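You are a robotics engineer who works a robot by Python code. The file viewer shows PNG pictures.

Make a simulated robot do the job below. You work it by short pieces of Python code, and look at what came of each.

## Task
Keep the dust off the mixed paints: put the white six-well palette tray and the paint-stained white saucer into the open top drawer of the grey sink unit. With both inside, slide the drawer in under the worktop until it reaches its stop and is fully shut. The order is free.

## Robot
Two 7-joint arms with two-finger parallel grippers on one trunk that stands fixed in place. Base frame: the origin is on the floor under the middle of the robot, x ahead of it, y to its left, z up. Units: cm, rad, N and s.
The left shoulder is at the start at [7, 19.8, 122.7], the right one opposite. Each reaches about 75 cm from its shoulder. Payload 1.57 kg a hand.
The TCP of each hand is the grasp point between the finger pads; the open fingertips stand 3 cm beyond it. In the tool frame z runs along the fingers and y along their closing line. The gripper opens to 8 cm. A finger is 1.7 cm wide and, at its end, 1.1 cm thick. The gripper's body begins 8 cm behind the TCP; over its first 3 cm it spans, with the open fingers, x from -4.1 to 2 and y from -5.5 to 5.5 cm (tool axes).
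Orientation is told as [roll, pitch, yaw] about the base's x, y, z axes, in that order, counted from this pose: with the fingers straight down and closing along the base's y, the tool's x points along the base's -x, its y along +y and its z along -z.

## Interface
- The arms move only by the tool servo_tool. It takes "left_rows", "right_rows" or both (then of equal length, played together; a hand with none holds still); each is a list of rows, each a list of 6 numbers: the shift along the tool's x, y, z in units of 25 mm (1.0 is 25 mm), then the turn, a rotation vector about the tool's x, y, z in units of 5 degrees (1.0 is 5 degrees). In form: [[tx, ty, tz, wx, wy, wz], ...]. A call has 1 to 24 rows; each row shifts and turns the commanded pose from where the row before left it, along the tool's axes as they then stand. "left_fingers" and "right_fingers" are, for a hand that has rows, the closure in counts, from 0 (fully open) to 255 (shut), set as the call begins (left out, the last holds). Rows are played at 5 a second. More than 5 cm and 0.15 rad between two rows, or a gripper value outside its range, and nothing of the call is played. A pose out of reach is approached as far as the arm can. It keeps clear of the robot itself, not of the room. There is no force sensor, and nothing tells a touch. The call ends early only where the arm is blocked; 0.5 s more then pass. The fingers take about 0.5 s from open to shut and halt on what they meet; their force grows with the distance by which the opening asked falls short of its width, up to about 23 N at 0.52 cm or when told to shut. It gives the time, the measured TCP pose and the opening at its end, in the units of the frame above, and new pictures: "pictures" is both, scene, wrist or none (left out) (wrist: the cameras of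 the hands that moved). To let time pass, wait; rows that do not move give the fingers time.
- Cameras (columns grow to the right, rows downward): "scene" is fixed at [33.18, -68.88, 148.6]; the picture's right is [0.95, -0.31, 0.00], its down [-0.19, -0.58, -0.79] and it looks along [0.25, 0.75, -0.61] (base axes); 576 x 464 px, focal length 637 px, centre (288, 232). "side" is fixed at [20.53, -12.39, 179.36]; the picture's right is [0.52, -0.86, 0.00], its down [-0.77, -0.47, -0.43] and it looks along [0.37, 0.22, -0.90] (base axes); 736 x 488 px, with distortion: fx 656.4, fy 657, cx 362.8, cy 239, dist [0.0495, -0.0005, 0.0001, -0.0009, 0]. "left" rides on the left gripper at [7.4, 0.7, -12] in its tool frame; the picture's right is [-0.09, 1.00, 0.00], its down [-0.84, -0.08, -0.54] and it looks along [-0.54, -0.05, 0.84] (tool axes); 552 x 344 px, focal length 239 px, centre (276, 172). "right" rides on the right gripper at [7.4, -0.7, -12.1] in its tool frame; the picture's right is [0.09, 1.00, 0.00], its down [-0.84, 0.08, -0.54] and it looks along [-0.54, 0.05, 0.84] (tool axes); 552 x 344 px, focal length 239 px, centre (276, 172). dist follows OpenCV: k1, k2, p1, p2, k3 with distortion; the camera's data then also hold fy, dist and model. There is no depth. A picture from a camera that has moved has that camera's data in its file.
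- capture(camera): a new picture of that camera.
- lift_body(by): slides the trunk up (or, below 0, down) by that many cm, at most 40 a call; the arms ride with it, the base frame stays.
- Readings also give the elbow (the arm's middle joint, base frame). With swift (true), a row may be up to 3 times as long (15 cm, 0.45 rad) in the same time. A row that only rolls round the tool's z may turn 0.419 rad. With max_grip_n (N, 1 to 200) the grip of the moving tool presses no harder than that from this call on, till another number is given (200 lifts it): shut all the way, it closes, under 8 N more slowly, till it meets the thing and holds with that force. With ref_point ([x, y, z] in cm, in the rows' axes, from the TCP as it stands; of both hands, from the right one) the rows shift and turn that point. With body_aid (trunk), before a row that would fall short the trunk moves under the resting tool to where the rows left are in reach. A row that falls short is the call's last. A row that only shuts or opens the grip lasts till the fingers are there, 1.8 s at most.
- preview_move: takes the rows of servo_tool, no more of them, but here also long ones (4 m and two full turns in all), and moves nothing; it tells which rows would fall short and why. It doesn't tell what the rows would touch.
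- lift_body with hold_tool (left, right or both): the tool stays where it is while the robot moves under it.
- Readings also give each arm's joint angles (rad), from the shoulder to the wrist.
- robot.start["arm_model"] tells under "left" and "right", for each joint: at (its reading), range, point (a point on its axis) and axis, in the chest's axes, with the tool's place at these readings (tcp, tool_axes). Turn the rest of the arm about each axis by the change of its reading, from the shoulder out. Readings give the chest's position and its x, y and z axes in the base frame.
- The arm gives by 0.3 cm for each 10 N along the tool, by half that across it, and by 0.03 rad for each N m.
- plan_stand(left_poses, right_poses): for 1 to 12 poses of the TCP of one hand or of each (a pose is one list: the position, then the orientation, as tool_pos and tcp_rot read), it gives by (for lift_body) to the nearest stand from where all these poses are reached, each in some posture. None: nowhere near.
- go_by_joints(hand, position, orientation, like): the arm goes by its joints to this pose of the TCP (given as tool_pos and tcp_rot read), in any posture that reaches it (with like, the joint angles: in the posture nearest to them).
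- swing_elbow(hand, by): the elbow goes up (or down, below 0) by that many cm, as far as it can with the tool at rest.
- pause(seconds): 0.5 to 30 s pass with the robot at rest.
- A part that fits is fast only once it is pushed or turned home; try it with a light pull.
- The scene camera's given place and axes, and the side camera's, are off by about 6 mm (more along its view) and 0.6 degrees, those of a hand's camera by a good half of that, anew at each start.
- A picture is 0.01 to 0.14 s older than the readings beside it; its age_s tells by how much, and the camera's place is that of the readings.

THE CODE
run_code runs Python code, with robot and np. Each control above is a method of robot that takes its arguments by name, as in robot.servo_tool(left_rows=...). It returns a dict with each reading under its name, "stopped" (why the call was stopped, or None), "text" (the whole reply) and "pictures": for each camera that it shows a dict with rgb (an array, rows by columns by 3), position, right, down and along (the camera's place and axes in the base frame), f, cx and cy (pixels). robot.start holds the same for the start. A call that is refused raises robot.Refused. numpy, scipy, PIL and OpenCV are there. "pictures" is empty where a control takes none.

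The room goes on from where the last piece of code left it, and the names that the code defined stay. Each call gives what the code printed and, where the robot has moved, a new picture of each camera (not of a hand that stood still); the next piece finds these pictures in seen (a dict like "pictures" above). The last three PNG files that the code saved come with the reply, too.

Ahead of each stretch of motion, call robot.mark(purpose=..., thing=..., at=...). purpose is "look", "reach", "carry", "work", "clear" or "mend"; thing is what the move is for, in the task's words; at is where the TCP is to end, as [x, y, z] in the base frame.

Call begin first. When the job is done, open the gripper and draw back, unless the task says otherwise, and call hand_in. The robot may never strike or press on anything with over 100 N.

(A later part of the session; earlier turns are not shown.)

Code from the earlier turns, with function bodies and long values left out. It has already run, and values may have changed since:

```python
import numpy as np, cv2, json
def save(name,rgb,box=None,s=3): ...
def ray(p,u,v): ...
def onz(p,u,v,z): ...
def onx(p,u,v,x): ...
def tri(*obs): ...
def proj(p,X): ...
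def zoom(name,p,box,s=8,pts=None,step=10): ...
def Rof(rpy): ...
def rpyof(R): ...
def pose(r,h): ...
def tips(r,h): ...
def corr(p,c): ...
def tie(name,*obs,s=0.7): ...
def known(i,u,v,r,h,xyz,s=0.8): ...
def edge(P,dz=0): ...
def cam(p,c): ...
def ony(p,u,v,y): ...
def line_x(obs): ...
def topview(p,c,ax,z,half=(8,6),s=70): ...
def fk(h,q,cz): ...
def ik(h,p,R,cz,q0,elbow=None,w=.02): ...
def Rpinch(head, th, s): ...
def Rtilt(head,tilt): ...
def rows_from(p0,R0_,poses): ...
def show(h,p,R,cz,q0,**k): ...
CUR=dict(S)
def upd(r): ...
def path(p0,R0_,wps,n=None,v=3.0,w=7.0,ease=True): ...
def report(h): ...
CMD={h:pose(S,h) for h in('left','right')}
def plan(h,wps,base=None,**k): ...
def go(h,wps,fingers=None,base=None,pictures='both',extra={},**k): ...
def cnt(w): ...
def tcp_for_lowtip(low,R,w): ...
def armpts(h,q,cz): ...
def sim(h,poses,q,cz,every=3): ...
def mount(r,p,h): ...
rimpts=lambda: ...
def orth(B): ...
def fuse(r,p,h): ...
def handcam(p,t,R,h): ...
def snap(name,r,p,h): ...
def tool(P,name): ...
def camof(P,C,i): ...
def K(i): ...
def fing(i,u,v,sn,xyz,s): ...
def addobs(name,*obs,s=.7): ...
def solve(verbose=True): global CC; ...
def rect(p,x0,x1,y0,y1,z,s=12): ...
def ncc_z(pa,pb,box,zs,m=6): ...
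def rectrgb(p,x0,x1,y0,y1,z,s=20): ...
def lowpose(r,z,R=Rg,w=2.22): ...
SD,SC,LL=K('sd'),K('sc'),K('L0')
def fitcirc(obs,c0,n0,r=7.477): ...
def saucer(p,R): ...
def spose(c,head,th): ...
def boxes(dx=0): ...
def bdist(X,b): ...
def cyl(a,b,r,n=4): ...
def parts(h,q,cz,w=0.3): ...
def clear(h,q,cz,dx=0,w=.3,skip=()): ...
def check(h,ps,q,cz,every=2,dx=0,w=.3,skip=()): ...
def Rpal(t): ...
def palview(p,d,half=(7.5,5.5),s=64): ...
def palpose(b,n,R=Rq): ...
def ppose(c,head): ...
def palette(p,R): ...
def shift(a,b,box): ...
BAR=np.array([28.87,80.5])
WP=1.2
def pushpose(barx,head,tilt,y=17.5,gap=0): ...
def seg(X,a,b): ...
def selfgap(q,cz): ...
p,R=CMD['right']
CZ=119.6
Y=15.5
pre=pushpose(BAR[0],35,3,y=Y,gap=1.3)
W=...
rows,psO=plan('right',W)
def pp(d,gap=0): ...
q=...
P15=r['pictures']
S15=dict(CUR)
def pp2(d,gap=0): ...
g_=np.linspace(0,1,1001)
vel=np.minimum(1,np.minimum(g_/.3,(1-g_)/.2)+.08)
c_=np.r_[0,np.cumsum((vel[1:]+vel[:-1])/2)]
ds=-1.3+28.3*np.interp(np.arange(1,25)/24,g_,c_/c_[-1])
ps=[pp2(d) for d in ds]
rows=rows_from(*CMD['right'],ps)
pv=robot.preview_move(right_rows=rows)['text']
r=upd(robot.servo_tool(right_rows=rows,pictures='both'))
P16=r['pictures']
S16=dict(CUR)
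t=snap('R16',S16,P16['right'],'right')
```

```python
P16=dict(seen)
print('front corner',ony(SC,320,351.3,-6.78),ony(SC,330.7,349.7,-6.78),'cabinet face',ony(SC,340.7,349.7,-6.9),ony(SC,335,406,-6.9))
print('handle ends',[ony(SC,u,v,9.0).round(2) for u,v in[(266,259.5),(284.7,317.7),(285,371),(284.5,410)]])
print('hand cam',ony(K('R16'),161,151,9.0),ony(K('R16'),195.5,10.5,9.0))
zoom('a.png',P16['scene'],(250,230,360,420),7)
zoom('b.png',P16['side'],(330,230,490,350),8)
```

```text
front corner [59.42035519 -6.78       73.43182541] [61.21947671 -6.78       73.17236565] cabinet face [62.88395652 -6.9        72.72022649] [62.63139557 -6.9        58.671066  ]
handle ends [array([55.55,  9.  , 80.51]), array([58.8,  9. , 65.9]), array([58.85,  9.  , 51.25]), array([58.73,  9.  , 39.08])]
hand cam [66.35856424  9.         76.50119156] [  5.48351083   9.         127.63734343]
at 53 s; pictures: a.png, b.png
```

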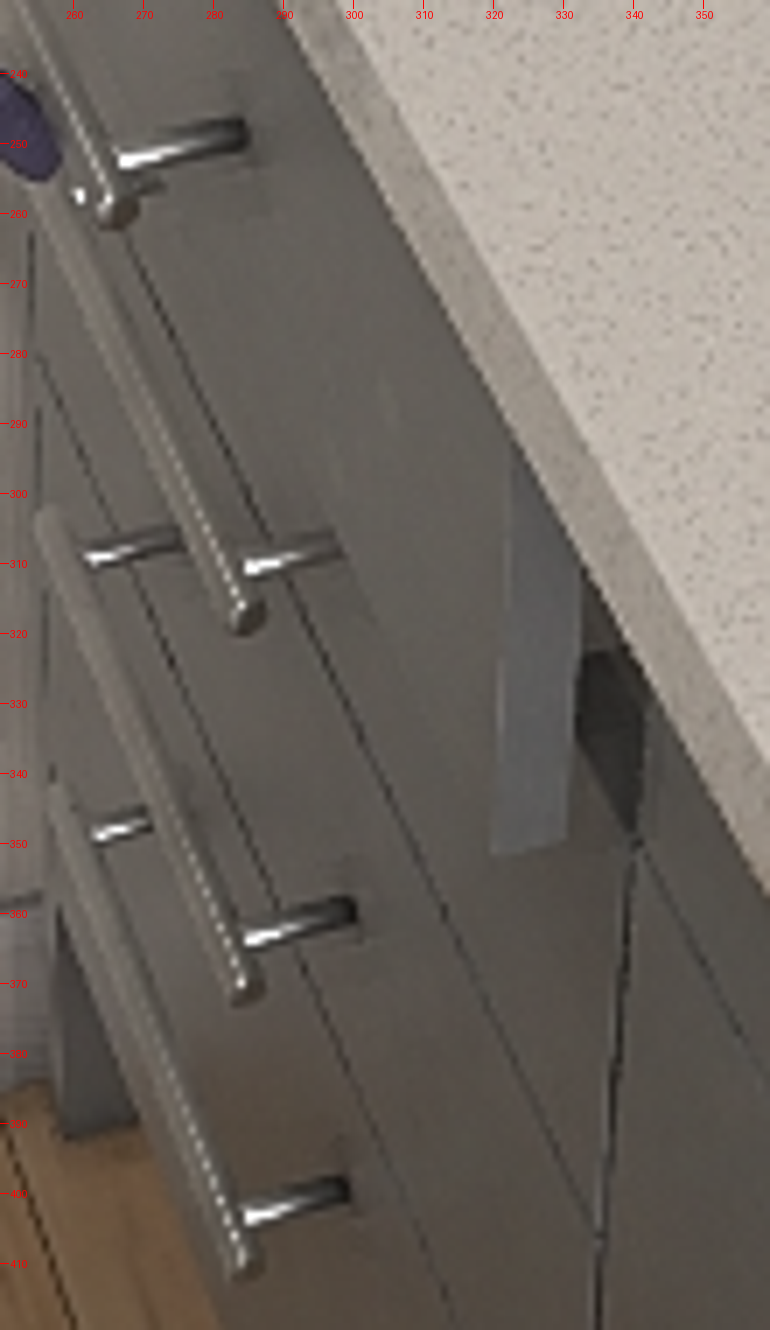

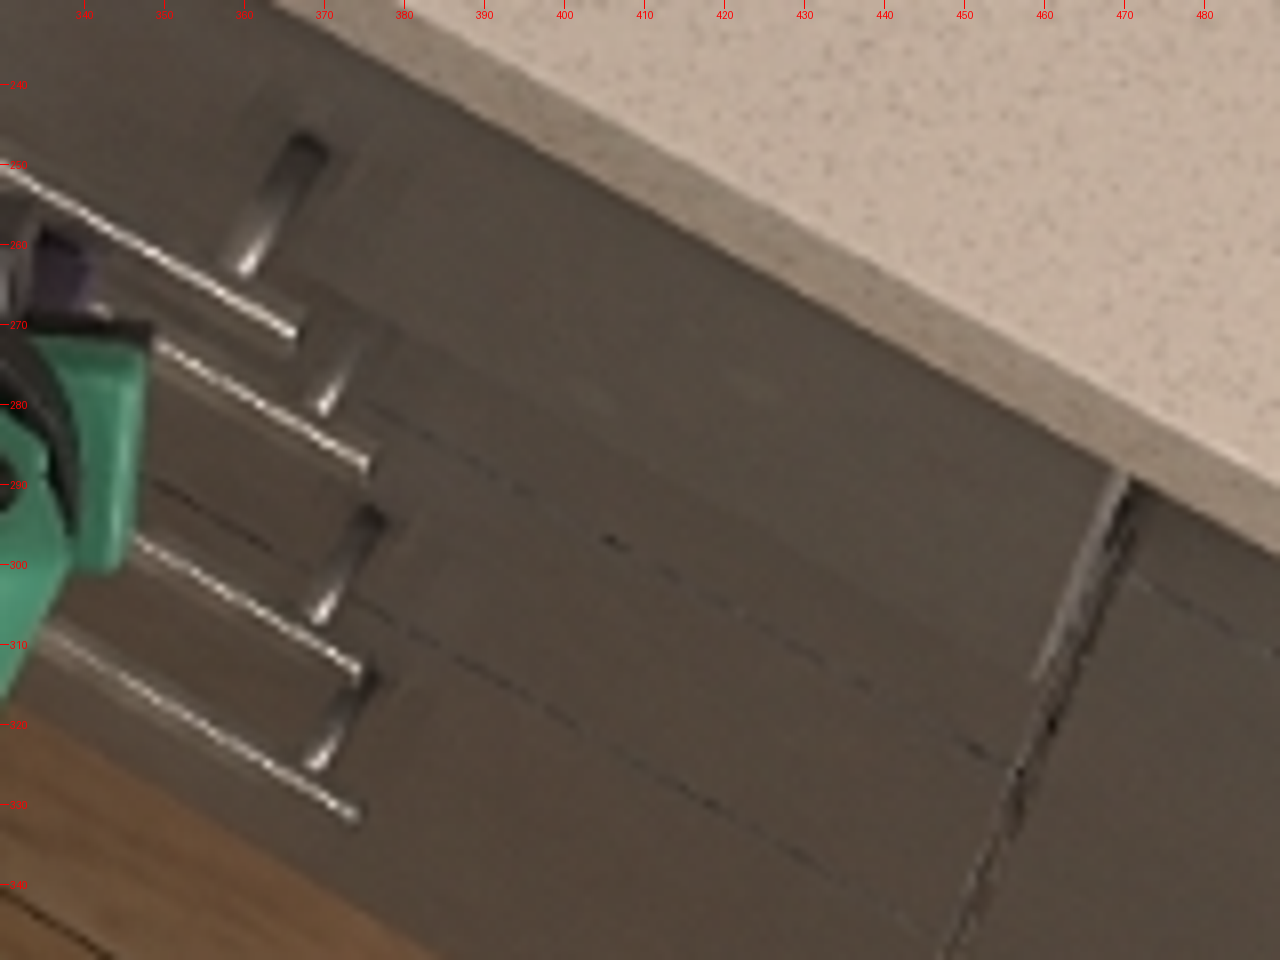

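```python
ds=[27.3,27.9,28.6,29.2,29.7,30.05,30.3,30.5,30.6]
ps=[pp2(d) for d in ds];rows=rows_from(*CMD['right'],ps)
pv=robot.preview_move(right_rows=rows)['text'];assert 'every row' in pv,pv
robot.mark(purpose='work',thing='top drawer',at=[float(v) for v in ps[-1][0]])
r=upd(robot.servo_tool(right_rows=rows,pictures='both'));CMD['right']=ps[-1];report('right')
P17=r['pictures'];S17=dict(CUR);t=snap('R17',S17,P17['right'],'right');print(t-ps[-1][0])
zoom('a.png',P17['scene'],(250,230,360,420),7)
```

```text
right tcp [56.66 15.05 80.17] tip [58.5  15.82 77.93] rot [0.002, -0.727, 0.392] w 1.15 q [0.946, -0.202, -1.728, 0.78, 0.367, -0.712, 1.216] elbow [26.25, -12.09, 105.27] chest [-0.11, 0.11, 119.77] t 55.8 stopped None
[-0.39444787 -0.05816275 -0.18794771]
at 56 s; pictures: scene, right, side, a.png
```

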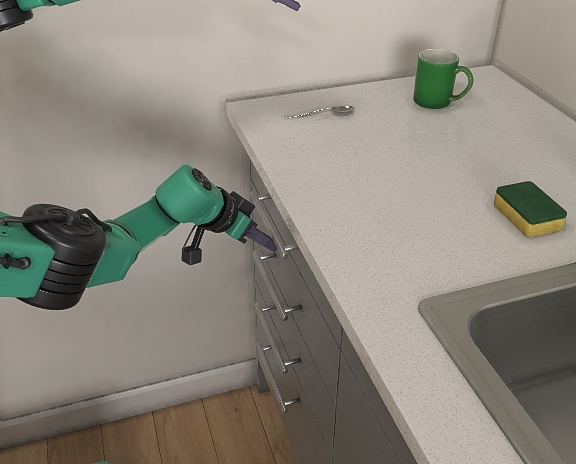

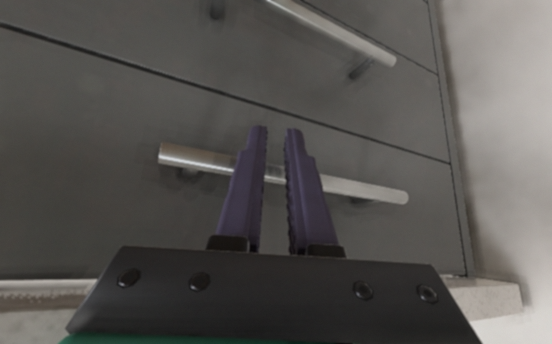

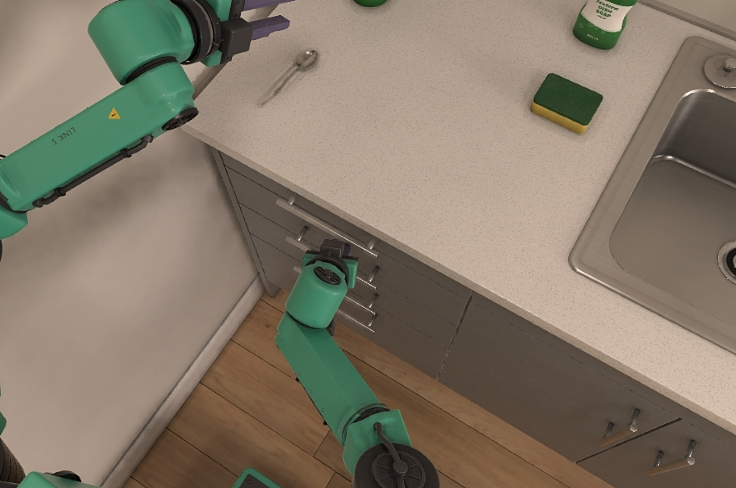

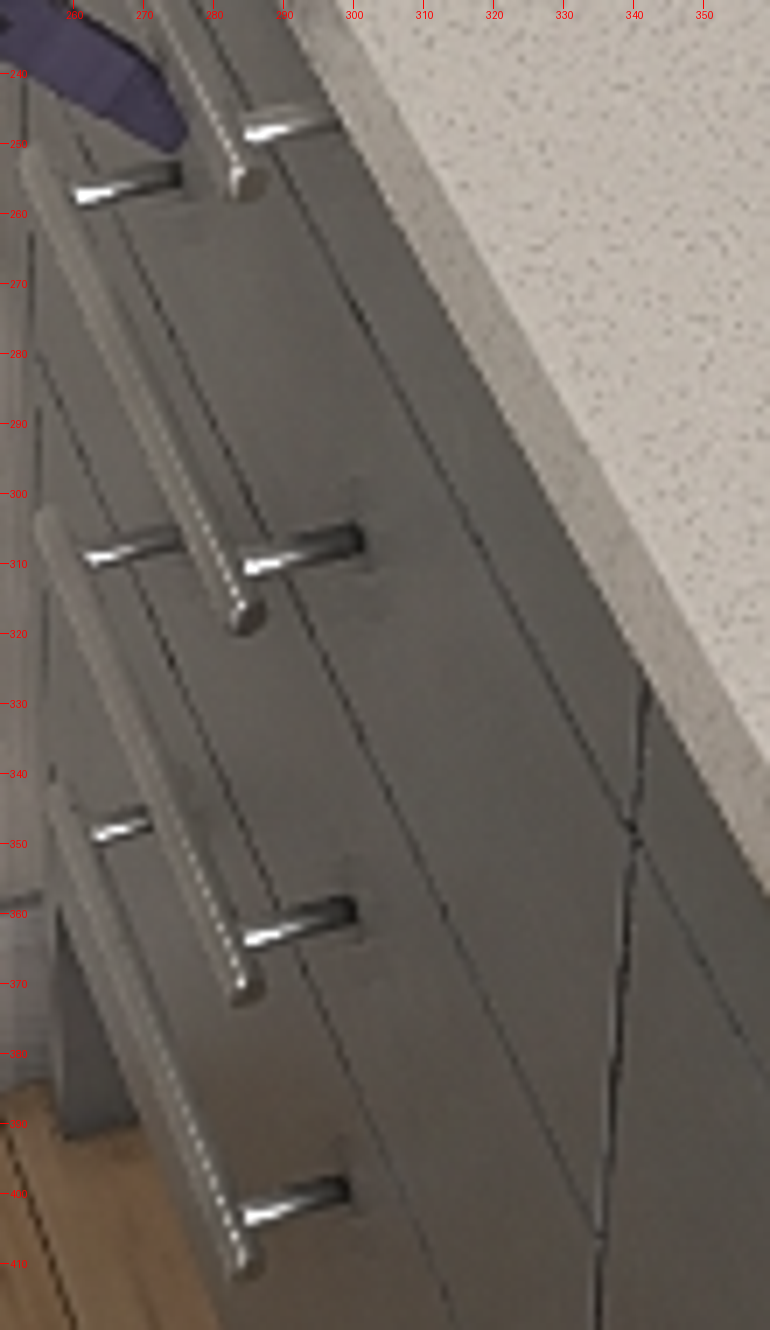

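```python
p,R=CMD['right'];e=(p+np.array([-15,-4,7]),Rtilt(23,32))
robot.mark(purpose='clear',thing='top drawer',at=[float(v) for v in e[0]])
r=go('right',[(p+[-4,-.8,.8],R)],n=4,pictures='none')
rows,ps=plan('right',[e],n=7)
assert 'every row' in robot.preview_move(right_rows=rows)['text']
r=upd(robot.servo_tool(right_rows=rows,left_rows=[[0]*6]*len(rows),right_fingers=0,left_fingers=0,pictures='both'));CMD['right']=ps[-1];report('right');report('left')
P18=r['pictures']
print(shift(P17['scene'],P18['scene'],(279,238,300,262)))
zoom('a.png',P18['scene'],(230,170,360,420),5)
```

```text
right tcp [53.25 14.22 81.22] tip [55.1  14.99 78.98] rot [-0.001, -0.73, 0.397] w 1.17 q [0.948, -0.019, -1.74, 1.154, 0.26, -0.883, 1.333] elbow [27.1, -16.74, 104.84] chest [0.42, 0.11, 119.56] t 57.0 stopped None
 err [ 0.24 -0.07  0.01] [-0.11  0.14 -0.29]
right tcp [42.04 10.96 87.23] tip [43.5  11.58 84.68] rot [0.0, -0.556, 0.4] w 7.96 q [0.958, 0.222, -1.665, 1.854, 0.387, -1.382, 1.339] elbow [27.05, -22.61, 105.13] chest [0.29, 0.13, 119.54] t 59.4 stopped None
left tcp [ 66.    28.92 117.83] tip [ 68.58  28.56 116.34] rot [1.05, -0.006, -1.708] w 7.97 q [1.304, 1.033, -1.03, 1.702, 0.962, -0.956, -1.005] elbow [21.6, 39.94, 117.19] chest [0.29, 0.13, 119.54] t 59.4 stopped None
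(0.993, array([-0.12,  0.02], dtype=float32))
at 59 s; pictures: scene, right, left, side, a.png
```

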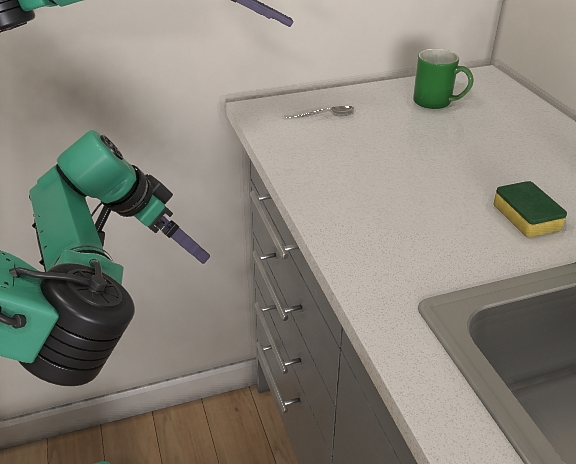

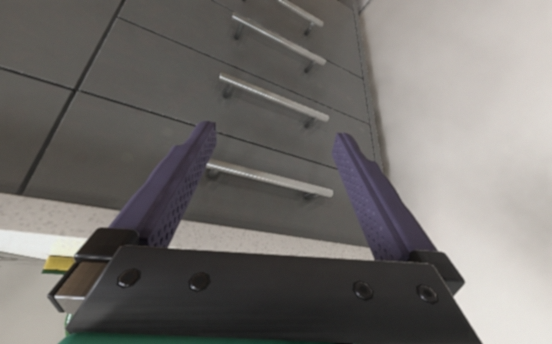

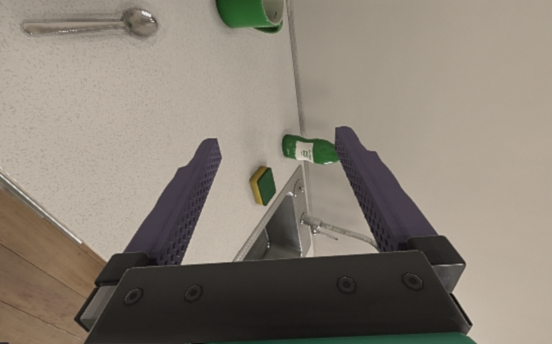

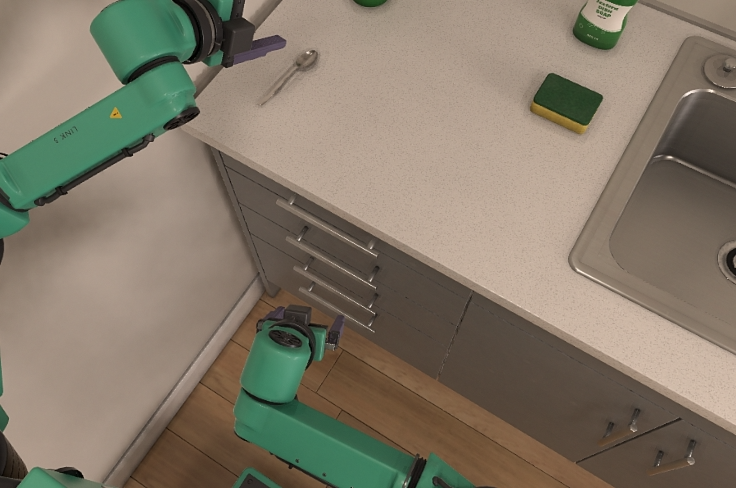

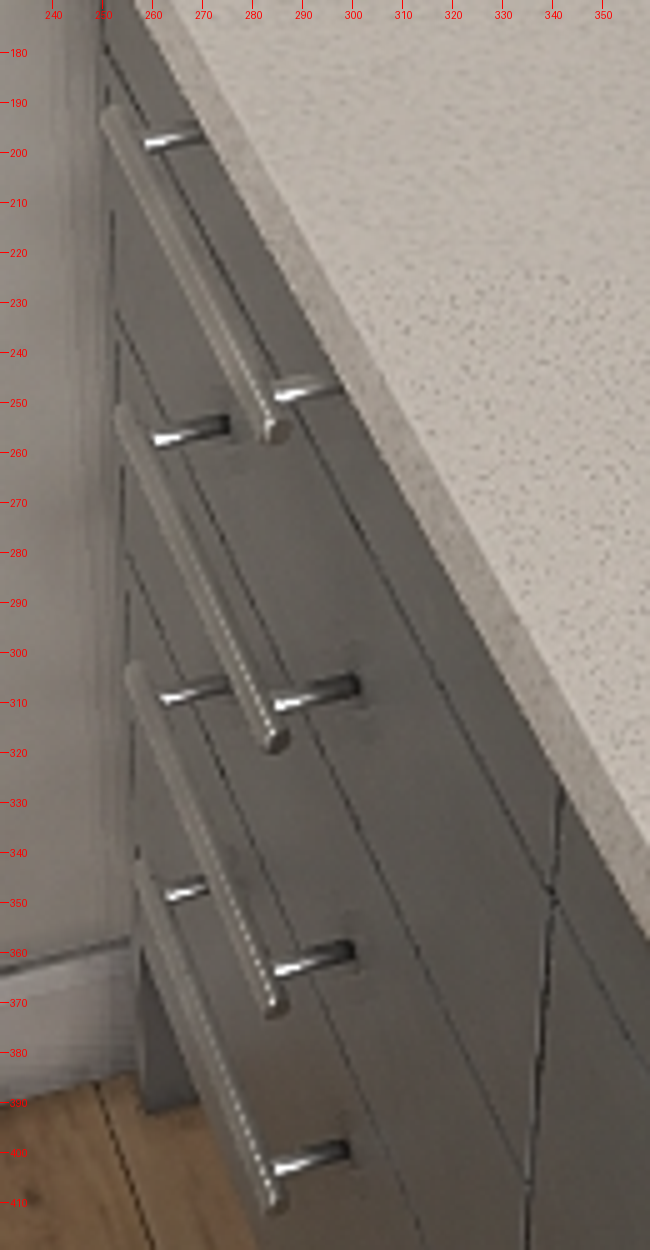

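Request:
hand_in()

```text
Handed in.
```

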